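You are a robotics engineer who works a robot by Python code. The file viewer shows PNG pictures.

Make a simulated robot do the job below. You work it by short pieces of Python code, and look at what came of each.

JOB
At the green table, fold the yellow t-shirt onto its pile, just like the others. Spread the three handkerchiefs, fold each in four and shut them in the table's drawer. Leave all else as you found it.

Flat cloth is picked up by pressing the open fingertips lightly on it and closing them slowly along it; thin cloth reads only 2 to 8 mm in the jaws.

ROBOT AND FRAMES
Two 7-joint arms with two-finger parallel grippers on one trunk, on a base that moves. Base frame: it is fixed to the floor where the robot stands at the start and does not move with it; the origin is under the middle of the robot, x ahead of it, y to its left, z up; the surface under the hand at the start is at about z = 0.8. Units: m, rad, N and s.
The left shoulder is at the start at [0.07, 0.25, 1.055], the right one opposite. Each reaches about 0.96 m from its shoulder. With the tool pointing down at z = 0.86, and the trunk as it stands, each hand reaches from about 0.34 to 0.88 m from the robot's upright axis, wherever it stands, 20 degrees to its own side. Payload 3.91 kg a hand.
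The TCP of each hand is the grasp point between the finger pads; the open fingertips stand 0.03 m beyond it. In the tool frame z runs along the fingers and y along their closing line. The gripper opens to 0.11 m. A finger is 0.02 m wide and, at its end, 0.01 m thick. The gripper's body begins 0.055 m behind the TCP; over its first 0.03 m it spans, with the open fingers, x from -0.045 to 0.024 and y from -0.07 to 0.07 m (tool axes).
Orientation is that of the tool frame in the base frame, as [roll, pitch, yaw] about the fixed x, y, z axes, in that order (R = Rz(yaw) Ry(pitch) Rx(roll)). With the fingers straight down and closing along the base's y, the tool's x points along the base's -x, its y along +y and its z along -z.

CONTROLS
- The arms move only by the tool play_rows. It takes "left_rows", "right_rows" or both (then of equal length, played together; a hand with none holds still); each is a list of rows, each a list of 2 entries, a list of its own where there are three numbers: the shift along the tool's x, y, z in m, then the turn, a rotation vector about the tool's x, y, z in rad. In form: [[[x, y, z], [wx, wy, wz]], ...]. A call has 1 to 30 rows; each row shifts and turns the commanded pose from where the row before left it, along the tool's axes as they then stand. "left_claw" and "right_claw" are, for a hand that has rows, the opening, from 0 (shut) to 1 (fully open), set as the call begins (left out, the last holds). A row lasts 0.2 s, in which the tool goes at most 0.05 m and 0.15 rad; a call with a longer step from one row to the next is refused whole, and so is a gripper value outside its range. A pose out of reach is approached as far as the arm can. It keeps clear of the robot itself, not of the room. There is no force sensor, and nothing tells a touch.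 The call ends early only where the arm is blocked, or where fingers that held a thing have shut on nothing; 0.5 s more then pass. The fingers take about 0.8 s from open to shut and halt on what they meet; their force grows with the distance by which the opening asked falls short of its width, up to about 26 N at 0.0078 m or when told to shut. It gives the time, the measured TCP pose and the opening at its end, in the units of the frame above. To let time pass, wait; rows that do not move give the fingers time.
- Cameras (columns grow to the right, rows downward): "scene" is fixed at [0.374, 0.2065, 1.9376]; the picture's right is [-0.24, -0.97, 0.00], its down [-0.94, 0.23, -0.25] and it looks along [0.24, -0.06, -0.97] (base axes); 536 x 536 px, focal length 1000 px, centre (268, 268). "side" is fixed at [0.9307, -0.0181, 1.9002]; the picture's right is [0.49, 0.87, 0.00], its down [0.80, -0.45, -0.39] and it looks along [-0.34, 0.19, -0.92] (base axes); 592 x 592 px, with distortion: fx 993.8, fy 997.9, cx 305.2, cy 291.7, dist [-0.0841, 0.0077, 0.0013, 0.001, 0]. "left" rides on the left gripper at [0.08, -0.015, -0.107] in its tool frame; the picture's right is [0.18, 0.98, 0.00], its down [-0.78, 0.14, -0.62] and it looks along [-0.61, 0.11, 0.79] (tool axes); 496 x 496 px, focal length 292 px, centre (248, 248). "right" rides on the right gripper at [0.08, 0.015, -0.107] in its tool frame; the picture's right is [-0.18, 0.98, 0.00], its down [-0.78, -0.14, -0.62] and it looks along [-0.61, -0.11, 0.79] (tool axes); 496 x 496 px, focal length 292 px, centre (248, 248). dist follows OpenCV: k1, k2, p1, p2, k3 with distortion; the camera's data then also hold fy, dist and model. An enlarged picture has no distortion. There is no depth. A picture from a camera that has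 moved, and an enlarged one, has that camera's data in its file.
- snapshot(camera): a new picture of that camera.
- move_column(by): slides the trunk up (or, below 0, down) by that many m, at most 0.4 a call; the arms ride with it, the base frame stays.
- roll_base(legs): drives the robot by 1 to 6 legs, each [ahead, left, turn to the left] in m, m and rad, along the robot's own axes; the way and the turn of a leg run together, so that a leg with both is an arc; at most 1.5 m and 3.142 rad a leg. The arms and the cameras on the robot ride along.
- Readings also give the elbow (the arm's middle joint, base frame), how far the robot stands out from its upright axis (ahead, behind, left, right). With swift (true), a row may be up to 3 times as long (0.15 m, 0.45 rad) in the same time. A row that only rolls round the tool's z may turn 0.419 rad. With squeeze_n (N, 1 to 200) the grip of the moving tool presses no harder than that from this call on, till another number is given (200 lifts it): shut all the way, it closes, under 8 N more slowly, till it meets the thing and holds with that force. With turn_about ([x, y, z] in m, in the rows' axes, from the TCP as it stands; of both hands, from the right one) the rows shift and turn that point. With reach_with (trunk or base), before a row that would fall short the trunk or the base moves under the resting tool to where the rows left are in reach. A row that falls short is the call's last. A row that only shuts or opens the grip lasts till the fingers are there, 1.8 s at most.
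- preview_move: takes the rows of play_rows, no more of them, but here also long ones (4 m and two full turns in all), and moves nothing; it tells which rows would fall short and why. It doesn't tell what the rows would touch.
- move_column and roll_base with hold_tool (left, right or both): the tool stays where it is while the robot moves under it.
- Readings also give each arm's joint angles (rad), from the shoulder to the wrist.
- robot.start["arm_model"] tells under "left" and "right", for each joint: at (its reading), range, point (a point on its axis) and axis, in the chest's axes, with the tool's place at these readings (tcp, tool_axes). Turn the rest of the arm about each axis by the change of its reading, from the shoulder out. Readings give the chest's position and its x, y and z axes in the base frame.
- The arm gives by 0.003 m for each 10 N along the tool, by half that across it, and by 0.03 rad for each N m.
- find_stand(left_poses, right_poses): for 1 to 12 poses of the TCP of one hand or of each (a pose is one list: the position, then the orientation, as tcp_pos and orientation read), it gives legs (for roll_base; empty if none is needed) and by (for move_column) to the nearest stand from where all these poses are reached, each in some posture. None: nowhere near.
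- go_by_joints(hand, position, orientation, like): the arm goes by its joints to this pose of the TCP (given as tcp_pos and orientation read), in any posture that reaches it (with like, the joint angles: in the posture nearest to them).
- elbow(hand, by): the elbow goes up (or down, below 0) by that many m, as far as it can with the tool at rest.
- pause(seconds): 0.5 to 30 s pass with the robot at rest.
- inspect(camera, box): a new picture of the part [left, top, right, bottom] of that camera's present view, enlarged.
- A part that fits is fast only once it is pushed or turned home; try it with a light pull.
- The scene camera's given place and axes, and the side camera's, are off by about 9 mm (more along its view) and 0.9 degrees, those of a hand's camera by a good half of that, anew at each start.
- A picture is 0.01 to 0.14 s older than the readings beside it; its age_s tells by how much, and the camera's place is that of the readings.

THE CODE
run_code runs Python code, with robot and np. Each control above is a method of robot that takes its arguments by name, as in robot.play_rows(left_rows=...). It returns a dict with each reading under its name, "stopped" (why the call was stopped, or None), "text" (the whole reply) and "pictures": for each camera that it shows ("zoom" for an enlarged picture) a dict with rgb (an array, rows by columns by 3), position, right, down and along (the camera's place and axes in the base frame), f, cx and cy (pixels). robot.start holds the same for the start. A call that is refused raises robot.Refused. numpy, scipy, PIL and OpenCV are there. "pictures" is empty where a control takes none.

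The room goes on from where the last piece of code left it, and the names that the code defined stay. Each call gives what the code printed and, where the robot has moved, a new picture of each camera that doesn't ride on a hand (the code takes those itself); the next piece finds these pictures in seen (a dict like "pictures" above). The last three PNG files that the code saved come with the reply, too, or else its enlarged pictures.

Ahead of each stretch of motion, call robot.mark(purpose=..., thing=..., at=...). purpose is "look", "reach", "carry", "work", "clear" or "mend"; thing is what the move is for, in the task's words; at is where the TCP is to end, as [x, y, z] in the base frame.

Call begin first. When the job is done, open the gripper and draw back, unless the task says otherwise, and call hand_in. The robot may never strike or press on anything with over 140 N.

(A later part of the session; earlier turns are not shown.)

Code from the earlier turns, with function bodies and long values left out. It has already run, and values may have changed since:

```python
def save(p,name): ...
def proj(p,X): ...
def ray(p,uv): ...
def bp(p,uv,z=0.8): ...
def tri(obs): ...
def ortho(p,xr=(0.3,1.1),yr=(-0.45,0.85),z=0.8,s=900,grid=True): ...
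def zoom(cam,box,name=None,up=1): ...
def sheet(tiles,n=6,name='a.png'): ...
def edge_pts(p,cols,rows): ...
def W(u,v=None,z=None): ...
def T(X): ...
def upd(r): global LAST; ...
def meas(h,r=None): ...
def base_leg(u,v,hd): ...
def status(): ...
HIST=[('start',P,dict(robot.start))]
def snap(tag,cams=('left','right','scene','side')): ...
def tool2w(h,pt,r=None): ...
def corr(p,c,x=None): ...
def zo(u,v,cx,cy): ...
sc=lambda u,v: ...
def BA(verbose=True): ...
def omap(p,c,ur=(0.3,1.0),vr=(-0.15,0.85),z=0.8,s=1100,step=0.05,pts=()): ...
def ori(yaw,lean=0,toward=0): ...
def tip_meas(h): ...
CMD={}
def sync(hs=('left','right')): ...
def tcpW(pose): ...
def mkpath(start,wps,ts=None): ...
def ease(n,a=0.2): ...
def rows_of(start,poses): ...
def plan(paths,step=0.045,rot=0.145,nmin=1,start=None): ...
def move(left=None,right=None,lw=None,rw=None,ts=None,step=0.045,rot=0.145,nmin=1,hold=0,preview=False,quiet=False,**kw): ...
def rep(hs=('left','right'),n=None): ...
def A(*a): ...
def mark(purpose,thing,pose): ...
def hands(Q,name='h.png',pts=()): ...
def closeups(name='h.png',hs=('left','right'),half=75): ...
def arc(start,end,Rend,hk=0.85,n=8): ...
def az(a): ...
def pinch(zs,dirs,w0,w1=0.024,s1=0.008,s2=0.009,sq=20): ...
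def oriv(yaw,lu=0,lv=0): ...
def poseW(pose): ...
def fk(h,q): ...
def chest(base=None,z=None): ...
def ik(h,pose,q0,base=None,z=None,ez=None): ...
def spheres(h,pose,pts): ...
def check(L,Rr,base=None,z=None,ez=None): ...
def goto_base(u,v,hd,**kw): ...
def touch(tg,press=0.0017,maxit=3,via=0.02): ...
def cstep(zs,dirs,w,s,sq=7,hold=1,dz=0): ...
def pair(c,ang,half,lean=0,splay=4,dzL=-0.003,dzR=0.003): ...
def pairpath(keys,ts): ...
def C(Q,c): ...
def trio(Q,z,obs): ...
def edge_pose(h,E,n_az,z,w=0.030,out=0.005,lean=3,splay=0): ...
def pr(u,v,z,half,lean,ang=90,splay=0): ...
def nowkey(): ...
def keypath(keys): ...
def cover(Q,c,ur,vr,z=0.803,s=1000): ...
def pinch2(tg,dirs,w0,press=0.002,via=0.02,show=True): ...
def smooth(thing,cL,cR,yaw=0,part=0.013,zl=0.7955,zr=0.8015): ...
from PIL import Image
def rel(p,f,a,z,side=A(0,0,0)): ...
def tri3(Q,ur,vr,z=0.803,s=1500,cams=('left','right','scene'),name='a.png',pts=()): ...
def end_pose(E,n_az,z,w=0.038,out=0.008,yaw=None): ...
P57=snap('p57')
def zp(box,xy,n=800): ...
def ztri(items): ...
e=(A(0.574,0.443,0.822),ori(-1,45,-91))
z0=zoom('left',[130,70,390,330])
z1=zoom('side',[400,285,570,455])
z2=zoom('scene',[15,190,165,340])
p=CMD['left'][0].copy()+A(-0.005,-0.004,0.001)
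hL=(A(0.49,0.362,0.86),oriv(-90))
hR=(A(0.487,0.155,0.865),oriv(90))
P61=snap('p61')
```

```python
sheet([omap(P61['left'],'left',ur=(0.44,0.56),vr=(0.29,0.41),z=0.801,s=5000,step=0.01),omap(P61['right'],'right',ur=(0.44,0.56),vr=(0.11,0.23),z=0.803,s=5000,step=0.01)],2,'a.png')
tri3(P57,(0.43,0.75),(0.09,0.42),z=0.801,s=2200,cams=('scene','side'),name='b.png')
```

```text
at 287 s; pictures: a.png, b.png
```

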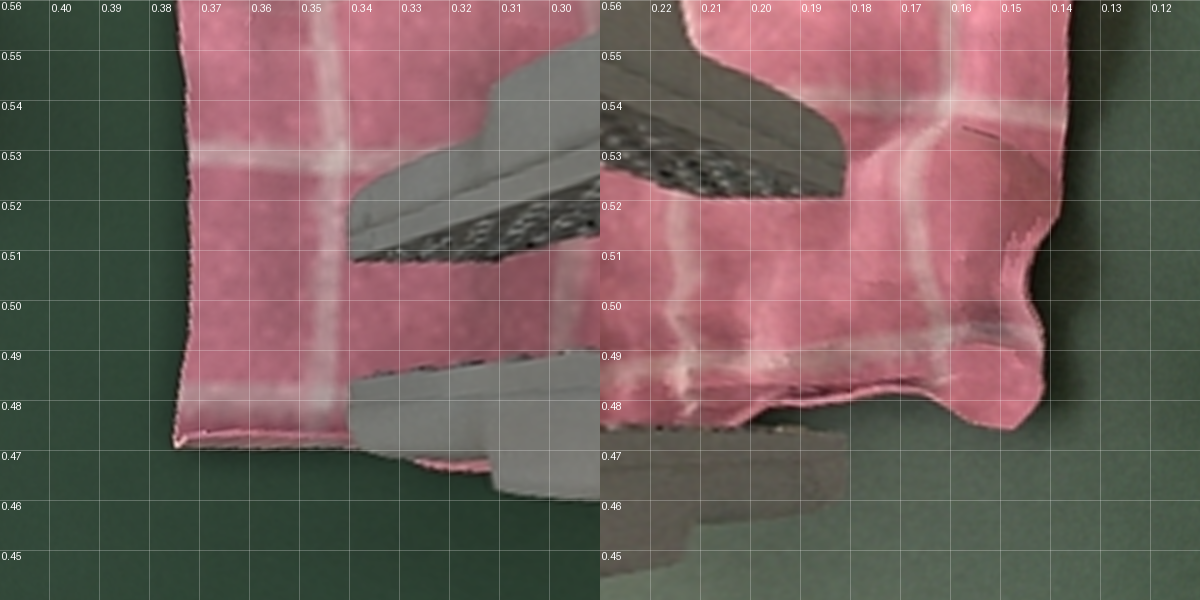

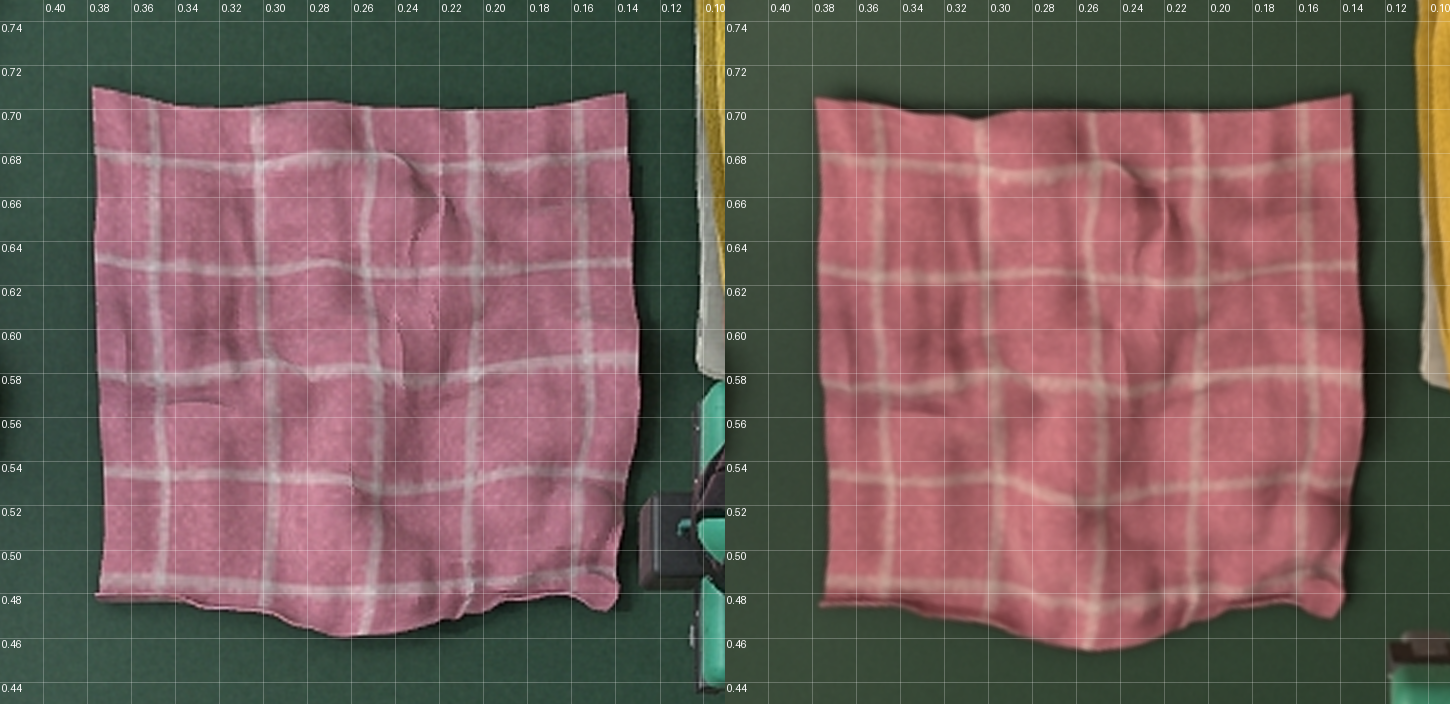

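```python
gL=(A(0.473,0.360,0.7955),oriv(-90)); gR=(A(0.481,0.160,0.8015),oriv(90))
mark('reach','pink handkerchief',gR)
move(left=[(gL[0]+A(0,0,0.034),gL[1])],right=[(gR[0]+A(0,0,0.034),gR[1])],lw=0.025,rw=0.027,nmin=3,squeeze_n=200,quiet=True)
zs=touch({'left':gL,'right':gR},press=0.002)
closeups('h.png',half=90); rep()
```

```text
touch {'left': (0.7978, 2.3), 'right': (0.8027, 1.2)}
left tip [0.472  0.3612 0.7978] err mm [-1.   1.2  2.3] rot [0.2 0.2 0.2] w 0.0246 q [ 1.71  0.24 -1.82  1.97  1.62 -1.33  0.13]
right tip [0.4811 0.1602 0.8027] err mm [0.1 0.2 1.2] rot [-0.1 -0.1  0.2] w 0.0273 q [ 1.67  0.99 -1.79  2.24  1.52 -1.43 -0.32]
rows None t 289.3 chest z 1.0578
at 289 s; pictures: scene, side, h.png
```

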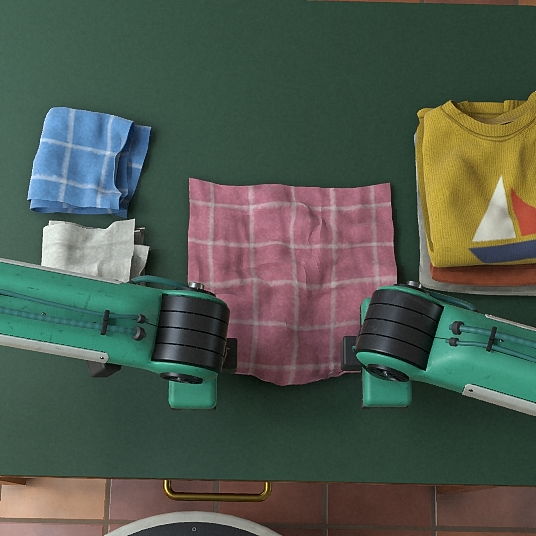

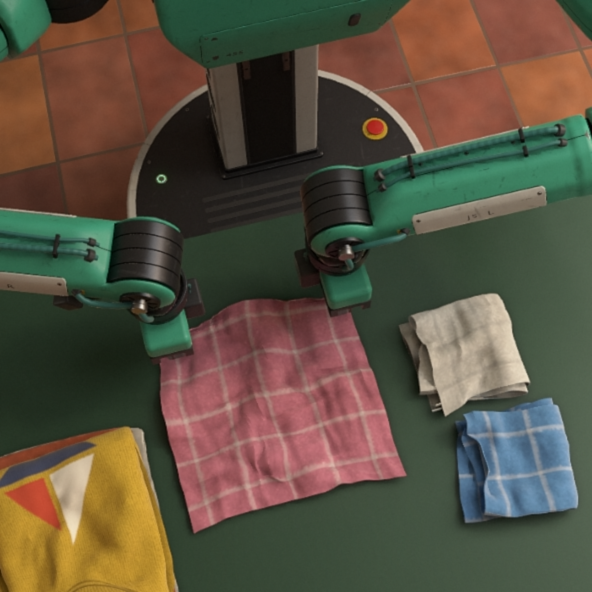

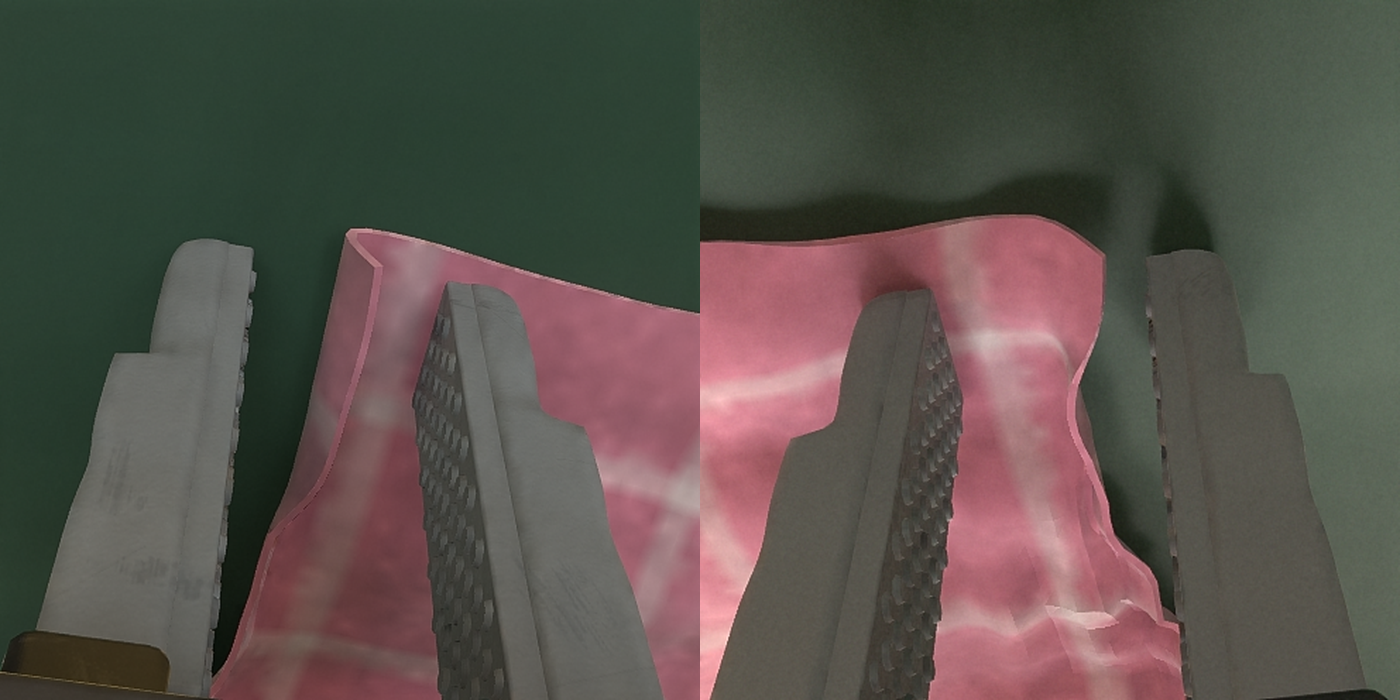

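```python
dirs={'left':az(0),'right':az(0)}
cstep(zs,dirs,0.0125,0.005)
cstep(zs,dirs,0.0,0.005,sq=20,hold=3,dz=0.0003)
closeups('h.png',('left','right'),90); rep()
```

```text
w {'left': 0.0124, 'right': 0.0153} dz {'left': 1.8, 'right': 1.8}
w {'left': 0.0019, 'right': 0.0019} dz {'left': 1.7, 'right': 1.5}
left tip [0.4817 0.3614 0.7978] err mm [-1.3  1.4  1.7] rot [0.1 0.1 0.2] w 0.0019 q [ 1.71  0.24 -1.81  1.94  1.62 -1.33  0.1 ]
right tip [0.4912 0.16   0.8025] err mm [ 0.2 -0.   1.5] rot [-0.1 -0.3  0.1] w 0.0019 q [ 1.66  0.98 -1.78  2.22  1.52 -1.43 -0.34]
rows None t 291.2 chest z 1.0576
at 291 s; pictures: scene, side, h.png
```

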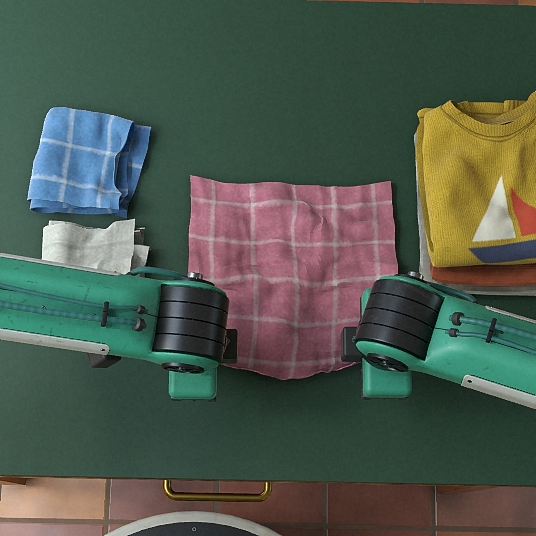

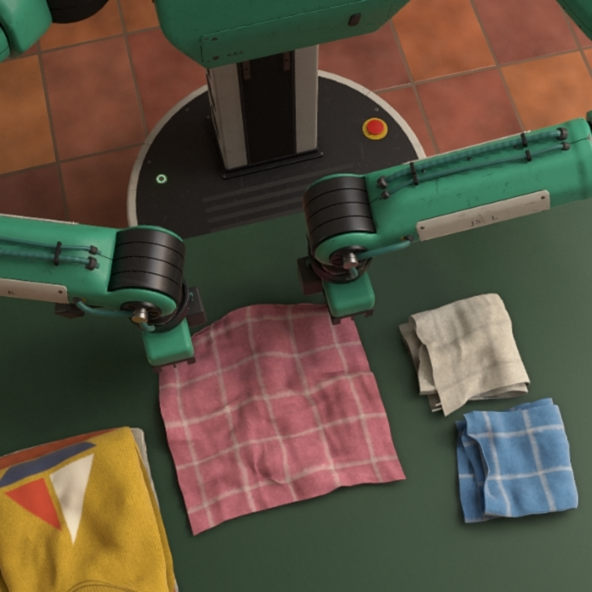

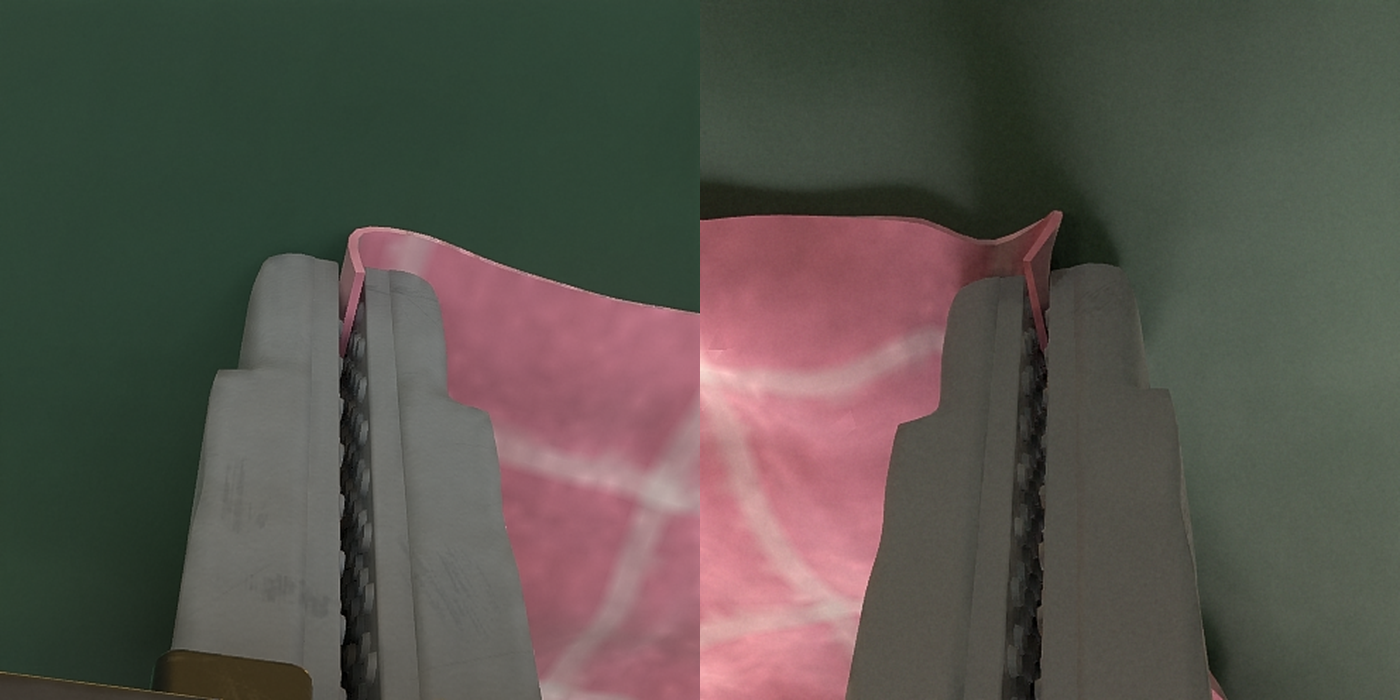

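```python
eL=(A(0.686,0.362,0.815),oriv(-90,23,0)); eR=(A(0.689,0.156,0.821),oriv(90,28,0))
fL=arc(CMD['left'],eL[0],eL[1],hk=0.8); fR=arc(CMD['right'],eR[0],eR[1],hk=0.8)
check([fL(t) for t in(0.3,0.6,0.8,1)]+[(eL[0]+A(0.035,0,0),oriv(-90,16,0))],[fR(t) for t in(0.3,0.6,0.8,1)]+[(eR[0]+A(0.035,0,0),oriv(90,28,0))])
r=move(left=fL,right=fR,step=0.03,preview=True)
if 'every row' in r['text']:
    mark('work','pink handkerchief',eR)
    move(left=fL,right=fR,step=0.03)
P62=snap('p62'); hands(P62,'h.png')
tri3(P62,(0.52,0.78),(0.09,0.42),cams=('left','right','scene'),z=0.801)
```

```text
[0.53  0.36  0.866] clr 0.086 11 11 err 0.000 0.000 [ 1.8  0.3 -1.7  1.7  1.9 -1.5 -0.1] [ 1.8  0.9 -1.8  2.   1.8 -1.5 -0.5]
[0.613 0.361 0.885] clr 0.088 11 11 err 0.000 0.000 [ 1.7  0.2 -1.7  1.4  2.  -1.6 -0.4] [ 1.8  0.7 -1.8  1.6  2.  -1.7 -0.7]
[0.661 0.362 0.86 ] clr 0.090 11 11 err 0.000 0.000 [ 1.8  0.1 -1.9  1.1  2.1 -1.6 -0.6] [ 1.8  0.6 -1.9  1.3  2.1 -1.7 -0.9]
[0.686 0.362 0.815] clr 0.091 11 11 err 0.000 0.000 [ 1.8 -0.1 -2.2  0.8  2.5 -1.5 -0.9] [ 1.8  0.4 -2.2  1.1  2.2 -1.7 -1.1]
[0.721 0.362 0.815] clr 0.095 11 11 err 0.000 0.000 [ 1.8 -0.1 -2.3  0.8  2.5 -1.5 -0.9] [ 1.8  0.3 -2.3  0.9  2.4 -1.7 -1.2]
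12 rows: every row is in reach
left tip [0.6853 0.3639 0.8143] err mm [-0.7  1.9 -0.7] rot [-0.   0.2  0.1] w 0.0019 q [ 1.57  0.01 -1.71  0.86  1.97 -1.73 -0.72]
right tip [0.6892 0.1567 0.8213] err mm [0.2 0.7 0.3] rot [-0.  -0.  -0.1] w 0.0019 q [ 1.61  0.49 -1.76  1.09  1.95 -1.84 -0.97]
rows 12 t 294.2 chest z 1.0582
at 294 s; pictures: scene, side, h.png, a.png
```

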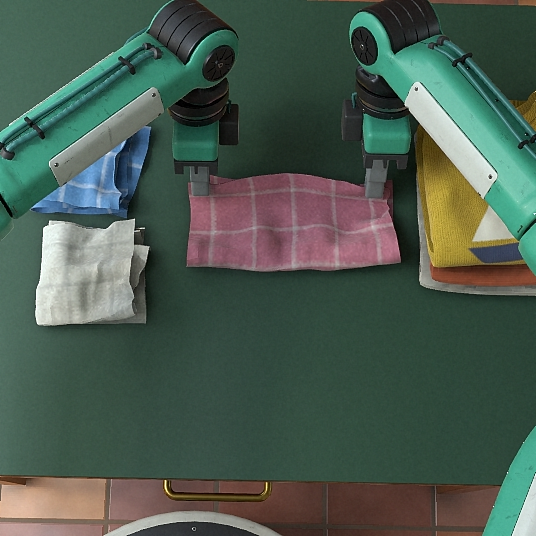

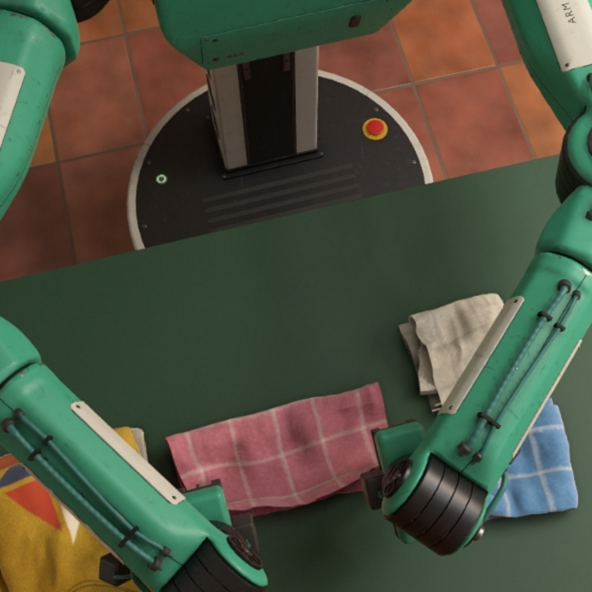

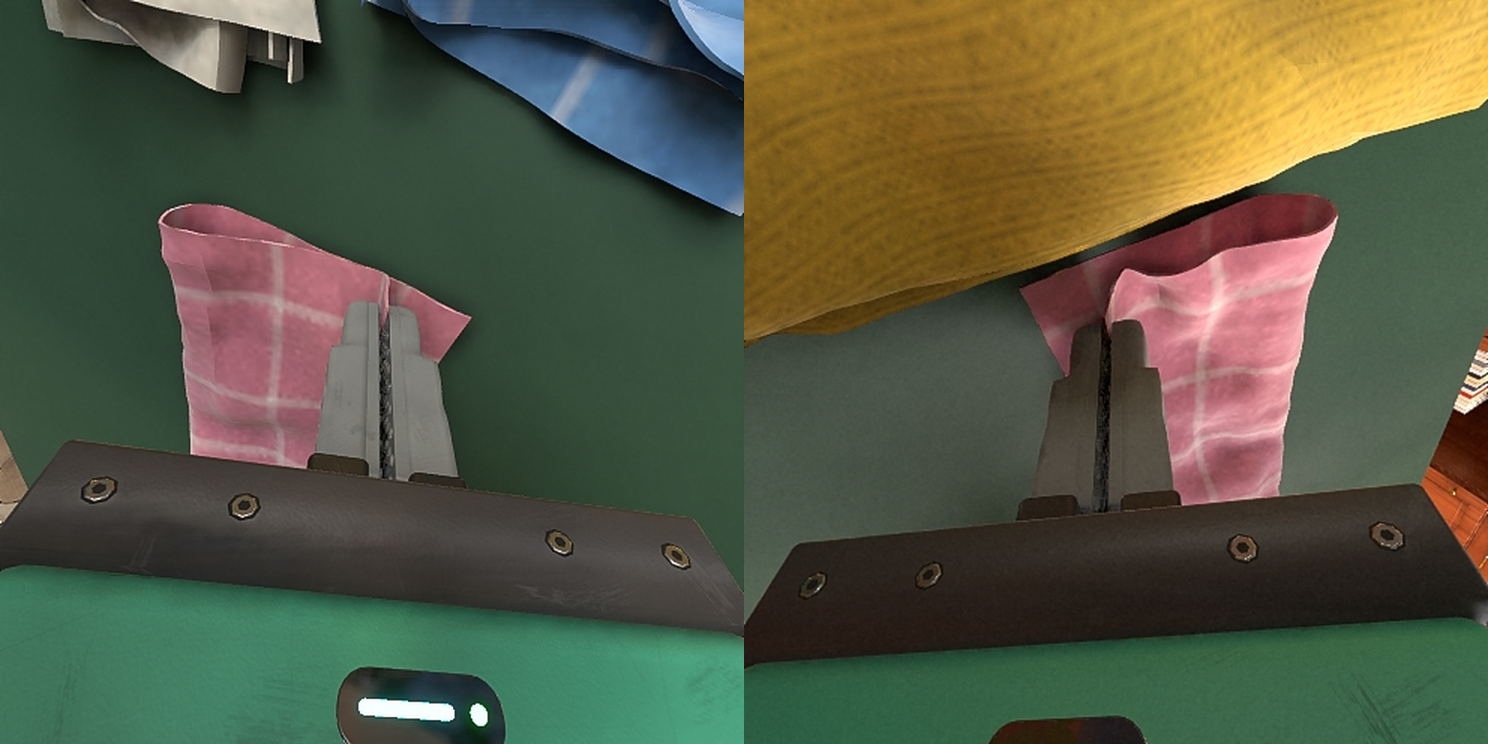

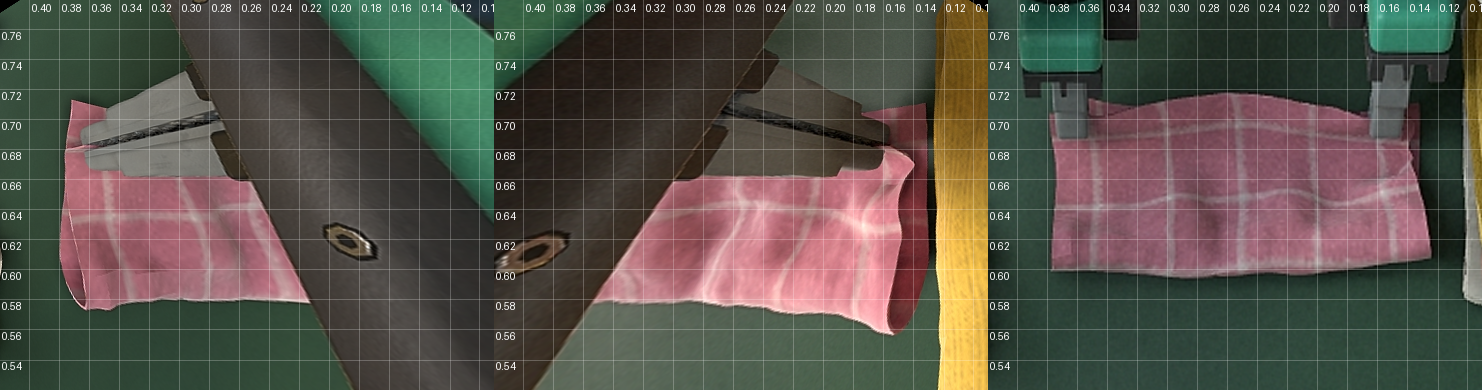

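```python
L0,R0_=CMD['left'],CMD['right']; f=az(0)
eL=(rel(L0,f,0.02,0.07),oriv(-90,5,0)); eR=(rel(R0_,f,0.03,0.07,A(0,0.01,0)),oriv(85,10,0))
mark('clear','pink handkerchief',eR)
move(left=[(rel(L0,f,0.001,-0.004),None)],right=[(rel(R0_,f,0.0,-0.004),None)],quiet=True)
move(left=[(rel(L0,f,0.006,-0.003),oriv(-90,21,0))],right=[(rel(R0_,f,0.005,-0.003),None)],lw=0.017,rw=0.017,nmin=2,squeeze_n=200,quiet=True)
move(left=[(rel(L0,f,0.032,-0.002),oriv(-90,15,0)),eL],right=[(rel(R0_,f,0.032,-0.002),oriv(90,24,0)),eR],ts=[0,0.5,1],nmin=5)
P63=snap('p63'); hands(P63,'h.png')
tri3(P63,(0.52,0.78),(0.09,0.42),cams=('left','right','scene'),z=0.803)
```

```text
left tip [0.7047 0.3636 0.8845] err mm [-1.3  1.6 -0.5] rot [0.1 0.2 0.1] w 0.0168 q [ 1.74  0.1  -1.72  1.11  1.85 -1.57 -0.58]
right tip [0.719  0.1674 0.8916] err mm [0.  1.4 0.6] rot [-0.1 -0.1  0. ] w 0.0168 q [ 1.75  0.56 -1.74  1.26  1.84 -1.68 -0.79]
rows 5 t 297.8 chest z 1.0584
at 298 s; pictures: scene, side, h.png, a.png
```

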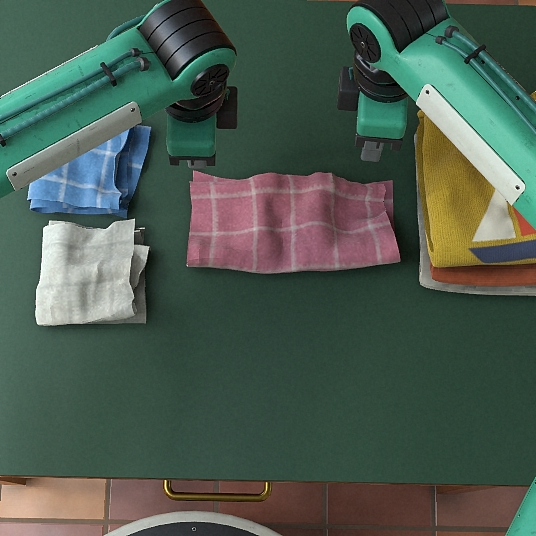

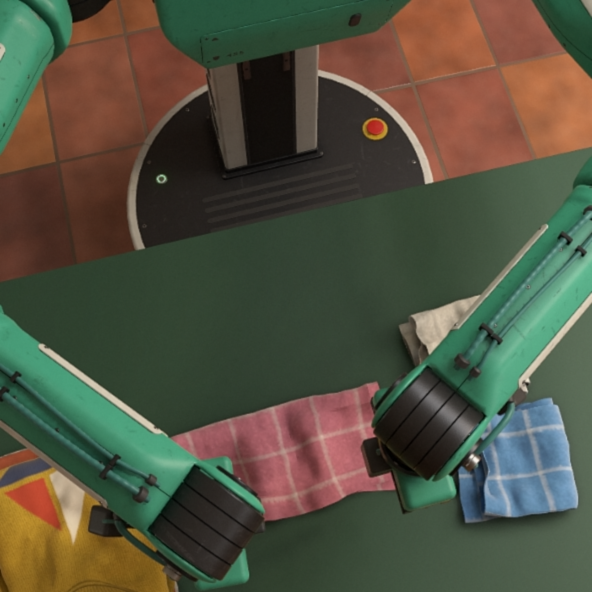

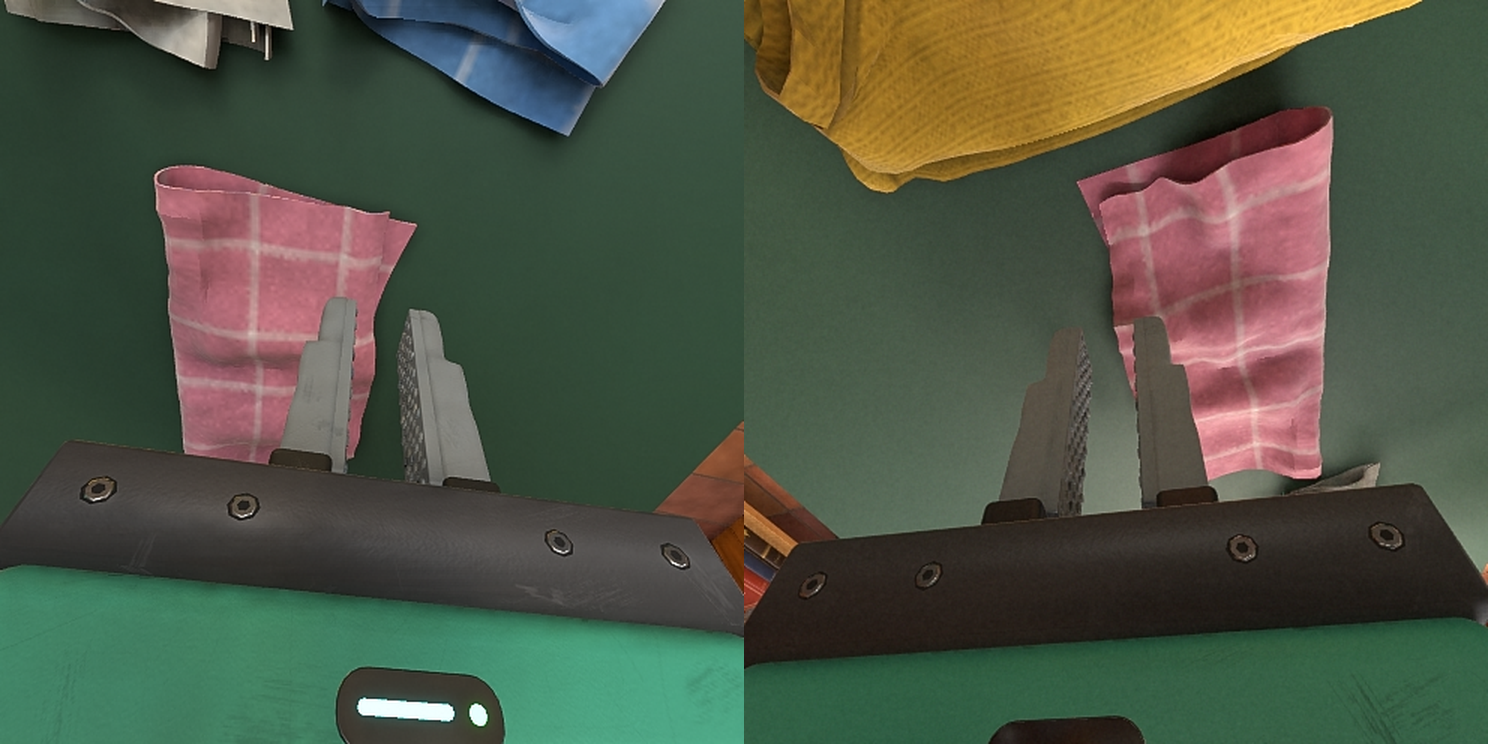

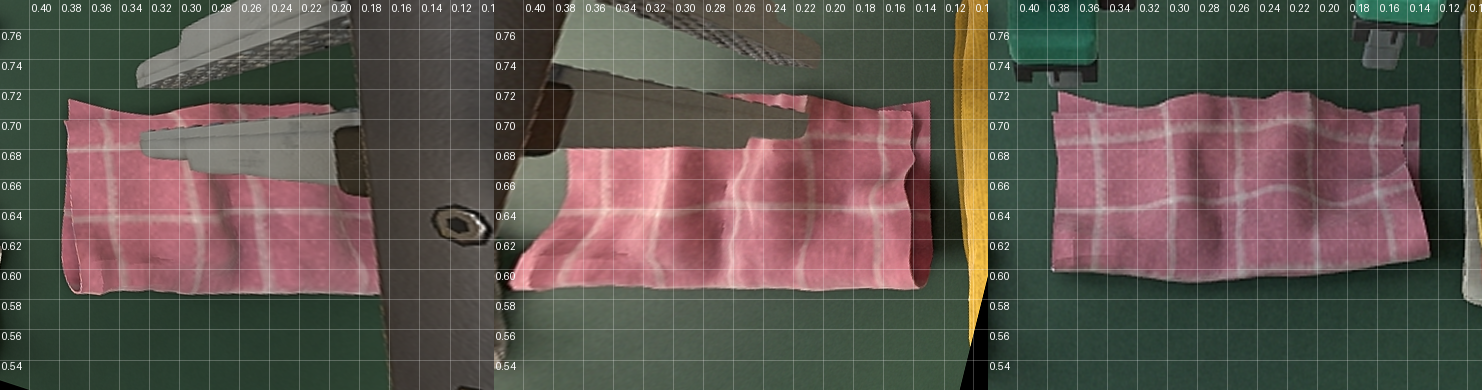

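```python
tl=[]
for z in (0.85,0.87):
    tl+= [omap(P57['scene'],'scene',ur=(0.55,0.82),vr=(0.0,0.16),z=z,s=2600,step=0.02),omap(P57['side'],'side',ur=(0.55,0.82),vr=(0.0,0.16),z=z,s=2600,step=0.02)]
sheet(tl,4,'a.png')
omap(P63['right'],'right',ur=(0.55,0.82),vr=(0.0,0.16),z=0.86,s=2600,step=0.02).save('b.png')
```

```text
at 298 s; pictures: a.png, b.png
```

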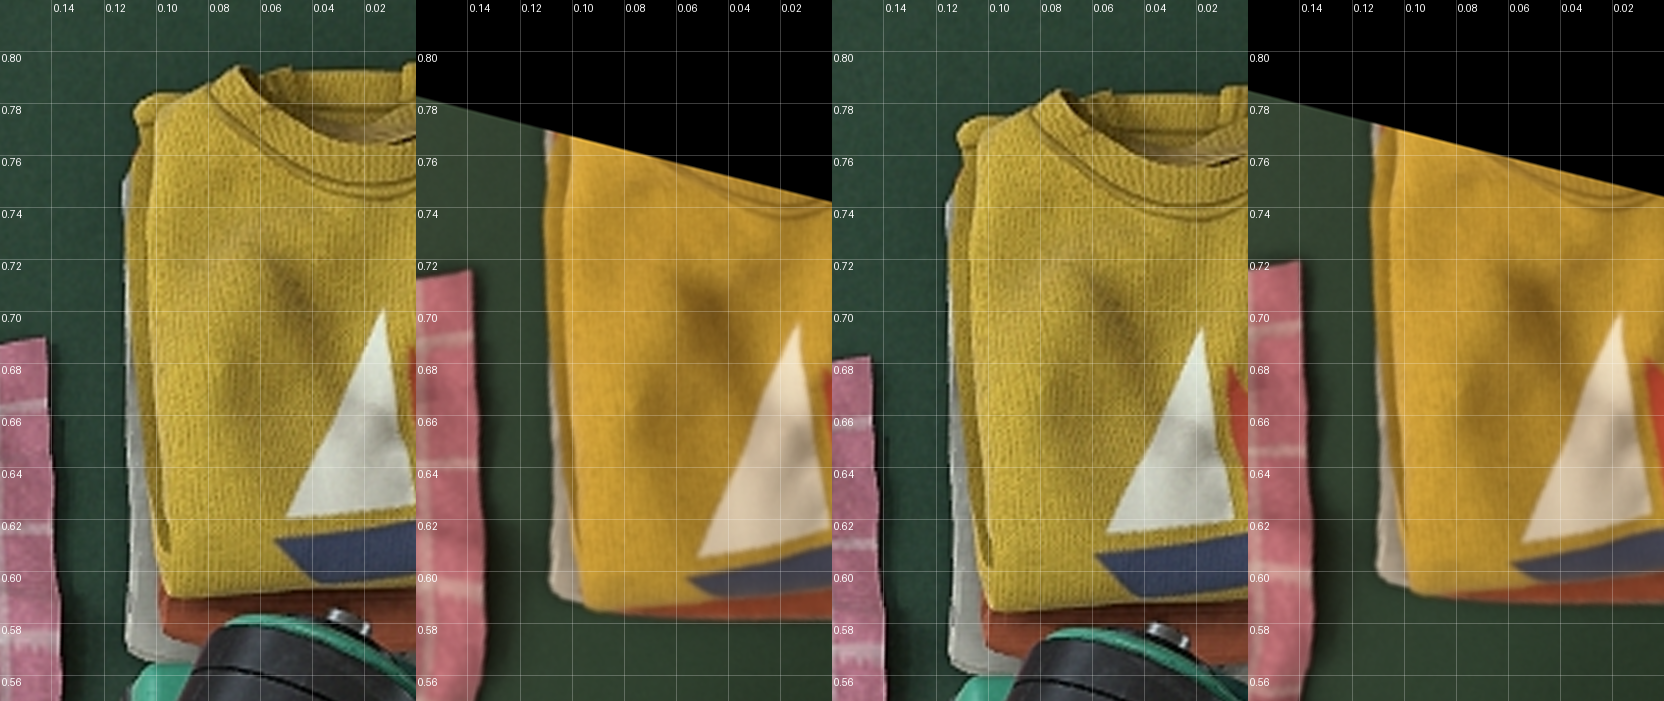

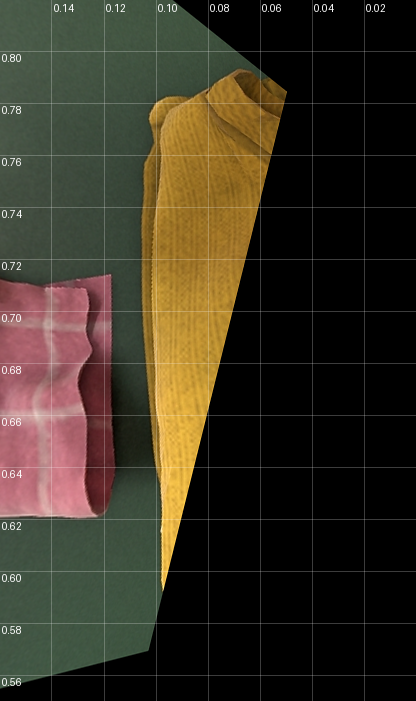

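```python
Xh=W(0.335,0.336,0.74)
rows=[]
for i,(tag,Q,L_) in enumerate(HIST):
    for h in('left','right'):
        if h in Q:
            p=C(Q,h); d=Xh-p['position']; 
            if d@p['along']>0.02:
                uv=proj(p,Xh)
                if 0<uv[0]<496 and 0<uv[1]<330: rows.append((i,tag,h,T(p['position']).round(3).tolist(),uv.round(0).tolist()))
for r_ in rows: print(r_)
```

```text
(2, 'p2', 'left', [0.392, 0.543, 0.964], [150.0, 262.0])
(3, 'p3', 'left', [0.741, 0.536, 0.935], [68.0, 163.0])
(4, 'p4', 'left', [0.75, 0.536, 0.995], [1.0, 156.0])
(14, 'p14', 'left', [0.527, 0.413, 1.167], [59.0, 59.0])
(14, 'p14', 'right', [0.479, 0.096, 1.169], [422.0, 150.0])
(15, 'p15', 'right', [0.543, -0.151, 1.169], [401.0, 278.0])
(16, 'p16', 'right', [0.796, -0.142, 0.986], [404.0, 284.0])
(18, 'p18', 'right', [0.751, -0.143, 1.001], [491.0, 271.0])
(19, 'p19', 'right', [0.812, -0.147, 0.975], [460.0, 249.0])
(20, 'p20', 'right', [0.75, -0.147, 1.025], [440.0, 251.0])
(25, 'p25', 'left', [0.493, 0.825, 1.186], [118.0, 288.0])
(28, 'p28', 'left', [0.42, 0.449, 1.015], [138.0, 146.0])
(28, 'p28', 'right', [0.429, 0.081, 1.018], [352.0, 264.0])
(30, 'p30', 'right', [0.591, 0.084, 1.03], [494.0, 239.0])
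(33, 'p33', 'left', [0.343, 0.738, 1.17], [212.0, 271.0])
(34, 'p34', 'left', [0.652, 0.741, 0.937], [83.0, 296.0])
(53, 'p53', 'left', [0.516, 0.768, 1.034], [90.0, 328.0])
(55, 'p55', 'left', [0.653, 0.737, 0.941], [94.0, 293.0])
(56, 'p56', 'left', [0.658, 0.739, 1.015], [43.0, 284.0])
(57, 'p57', 'right', [0.455, 0.023, 1.015], [375.0, 295.0])
(58, 'p58', 'right', [0.455, 0.022, 1.015], [375.0, 295.0])
(59, 'p59', 'right', [0.455, 0.022, 1.015], [375.0, 295.0])
(60, 'p60', 'right', [0.455, 0.022, 1.015], [375.0, 295.0])
(61, 'p61', 'left', [0.474, 0.444, 0.993], [71.0, 141.0])
(61, 'p61', 'right', [0.472, 0.068, 0.995], [399.0, 280.0])
(62, 'p62', 'right', [0.736, 0.069, 0.944], [456.0, 214.0])
at 298 s; pictures: none, as the robot has not moved
```

```python
Q33=HIST[33][1]; Q25=HIST[25][1]
a=Image.fromarray(Q33['left']['rgb']).crop((120,170,320,370)).resize((800,800),Image.LANCZOS)
b=Image.fromarray(Q33['left']['rgb']).resize((800,800),Image.LANCZOS)
sheet([b,a],2,'a.png')
zoom('scene',[140,455,300,535],'b.png',up=2)
```

```text
at 298 s; pictures: a.png, b.png
```

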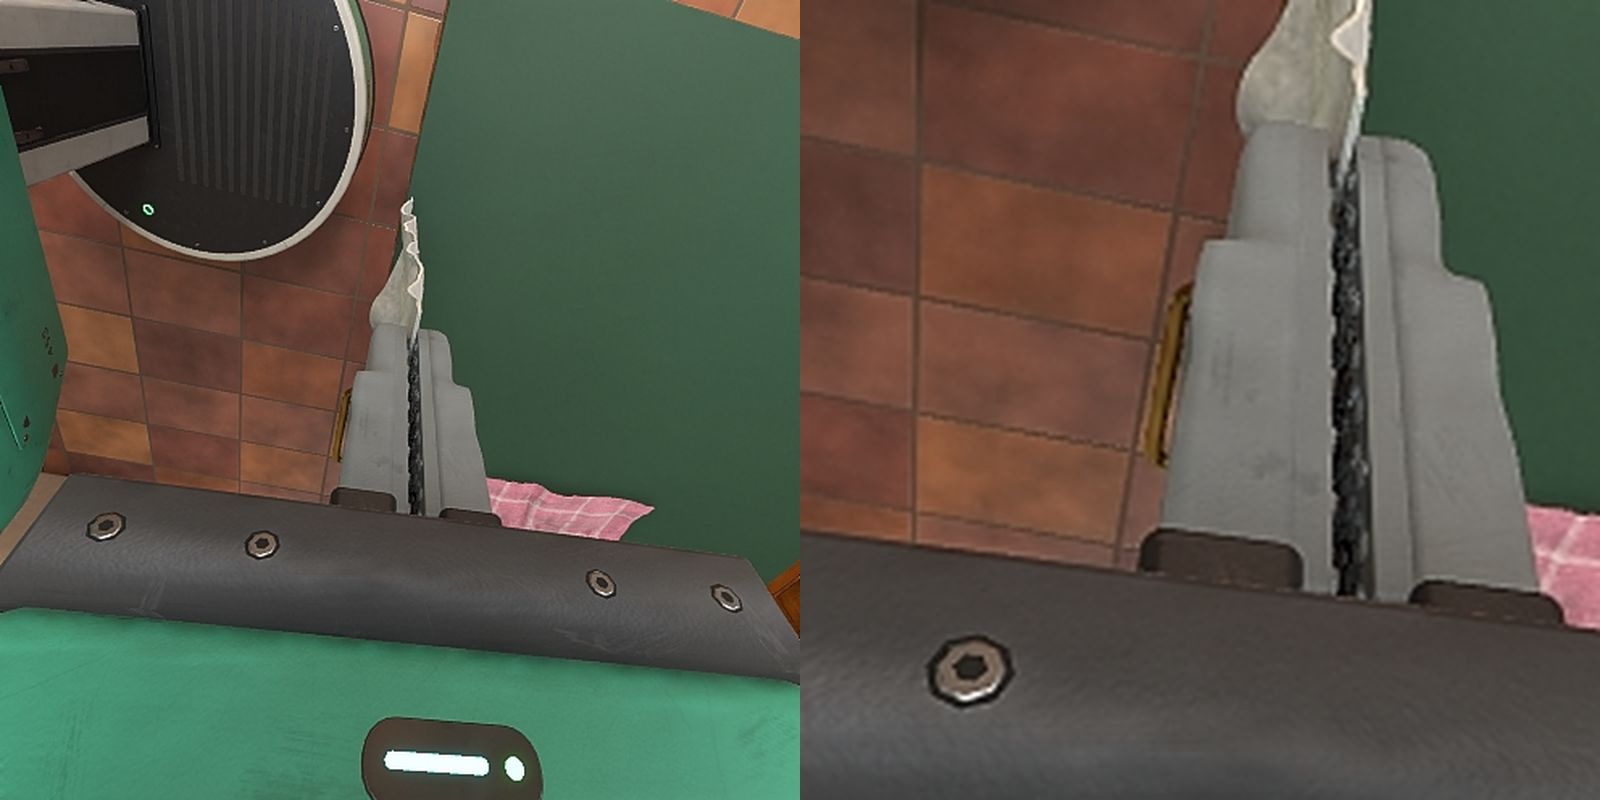

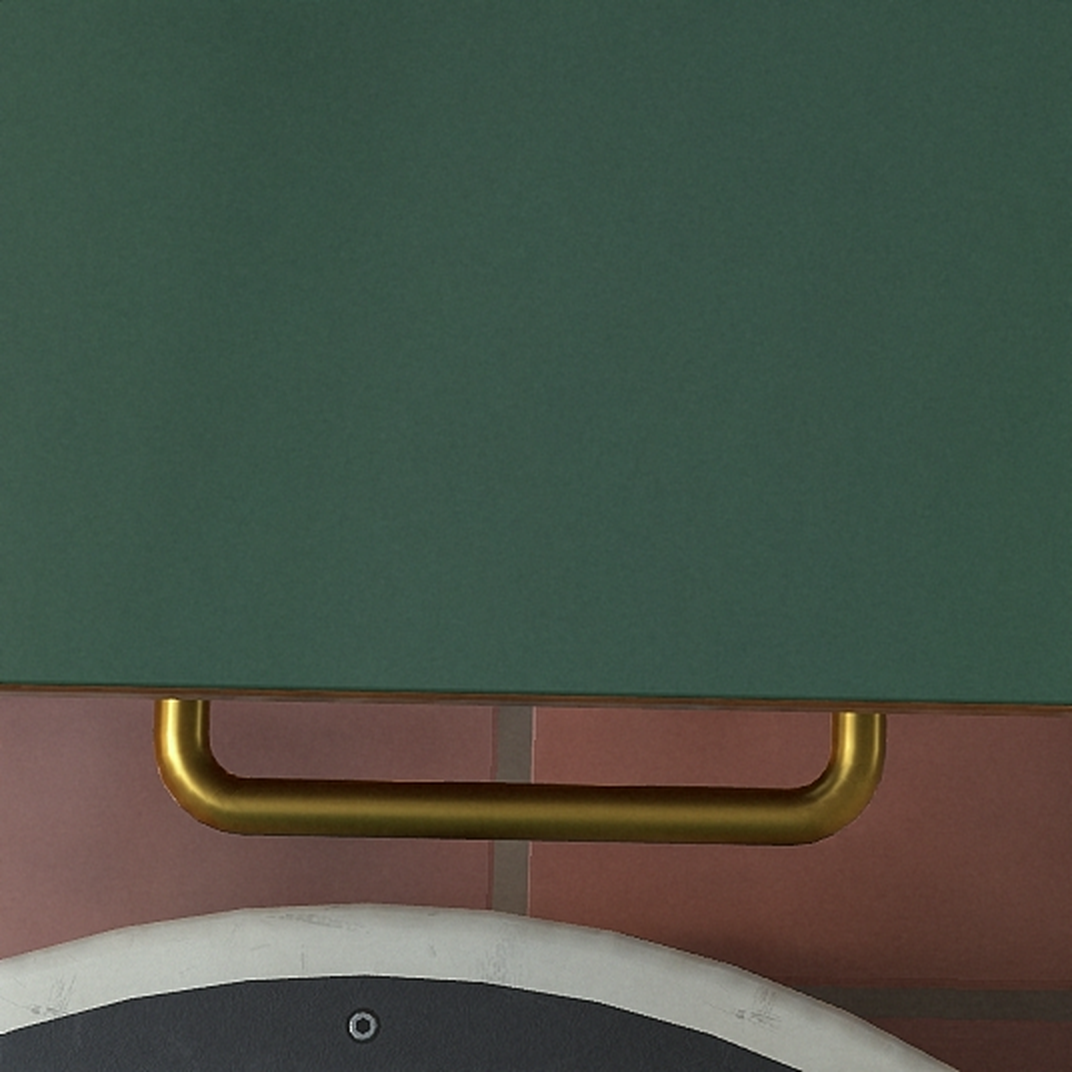

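```python
zh=zoom('scene',[140,455,300,535]); k=zh['rgb'].shape[0]/1072; cz=corr(zh,'scene')
for a,b in [((200,792),(214.6,244.0)),((838,800),(208.0,284.0))]:
    X,e=tri([(cz,np.array(a)*k),(C(Q33,'left'),np.array(b))]); print(T(X).round(4),np.round(e,4))
for z in (0.72,0.74):
    print([T(bp(cz,np.array(a)*k,z)).round(4) for a in [(260,807),(780,816),(520,784),(520,839),(182,705),(858,720)]])
print([T(bp(cz,np.array(a)*k,0.798)).round(4) for a in [(10,686),(1060,704)]])
```

```text
[0.3354 0.3946 0.7297] [0.0051 0.0051]
[0.3357 0.282  0.7265] [0.0047 0.0047]
[array([0.3383, 0.3843, 0.72  ]), array([0.3377, 0.292 , 0.72  ]), array([0.3428, 0.3383, 0.72  ]), array([0.3332, 0.3381, 0.72  ]), array([0.3559, 0.3988, 0.72  ]), array([0.3546, 0.2783, 0.72  ])]
[array([0.3377, 0.3829, 0.74  ]), array([0.3371, 0.292 , 0.74  ]), array([0.3421, 0.3376, 0.74  ]), array([0.3327, 0.3373, 0.74  ]), array([0.355 , 0.3971, 0.74  ]), array([0.3537, 0.2786, 0.74  ])]
[array([0.3551, 0.4209, 0.798 ]), array([0.3541, 0.2456, 0.798 ])]
at 298 s; pictures: 654_zoom.png
```

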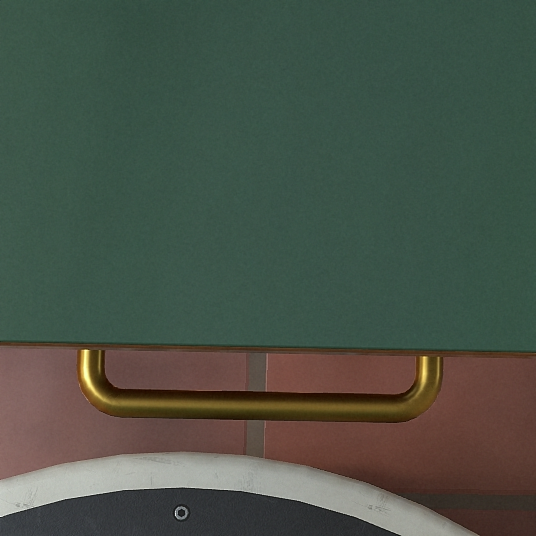

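```python
g=end_pose((0.654,0.137),-90,0.8015,w=0.038,out=0.006)
idleL=(A(0.50,0.66,0.90),oriv(-90))
e=(A(0.655,0.352,0.828),oriv(0,0,35))
print(g[0]); check([idleL]*3,[(g[0]+A(0,0,0.045),g[1]),g,e])
mark('reach','pink handkerchief',g)
move(left=[idleL],right=[(A(0.68,0.165,0.885),oriv(40,4,0)),(g[0]+A(0,0,0.045),g[1])],lw=0.03,rw=0.038,squeeze_n=200)
P64=snap('p64'); hands(P64,'h.png')
omap(P64['right'],'right',ur=(0.57,0.75),vr=(0.08,0.22),z=0.804,s=4000,step=0.01,pts=[g[0]]).save('a.png')
```

```text
[0.654  0.15   0.8015]
[0.5  0.66 0.9 ] clr 0.419 11 11 err 0.000 0.000 [ 1.9  1.  -1.8  2.2  1.8 -1.5 -0.5] [ 1.8  0.8 -1.9  1.7  1.7 -1.4  0.9]
[0.5  0.66 0.9 ] clr 0.426 11 11 err 0.000 0.000 [ 1.9  1.  -1.8  2.2  1.8 -1.5 -0.5] [ 1.8  0.7 -2.   1.7  1.7 -1.3  0.9]
[0.5  0.66 0.9 ] clr 0.127 13 11 err 0.000 0.000 [ 1.9  1.  -1.8  2.2  1.8 -1.5 -0.5] [ 1.8 -0.  -2.   1.3  1.7 -1.8  1.2]
left tip [0.4983 0.6615 0.8993] err mm [-1.7  1.5 -0.7] rot [-0.3  0.  -0. ] w 0.0298 q [ 1.9   1.06 -1.77  2.18  1.75 -1.55 -0.48]
right tip [0.6541 0.1515 0.8473] err mm [0.1 1.5 0.8] rot [0.  0.1 0.2] w 0.0378 q [ 1.79  0.77 -1.85  1.69  1.71 -1.43  0.88]
rows 12 t 301.2 chest z 1.0582
at 301 s; pictures: scene, side, h.png, a.png
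```

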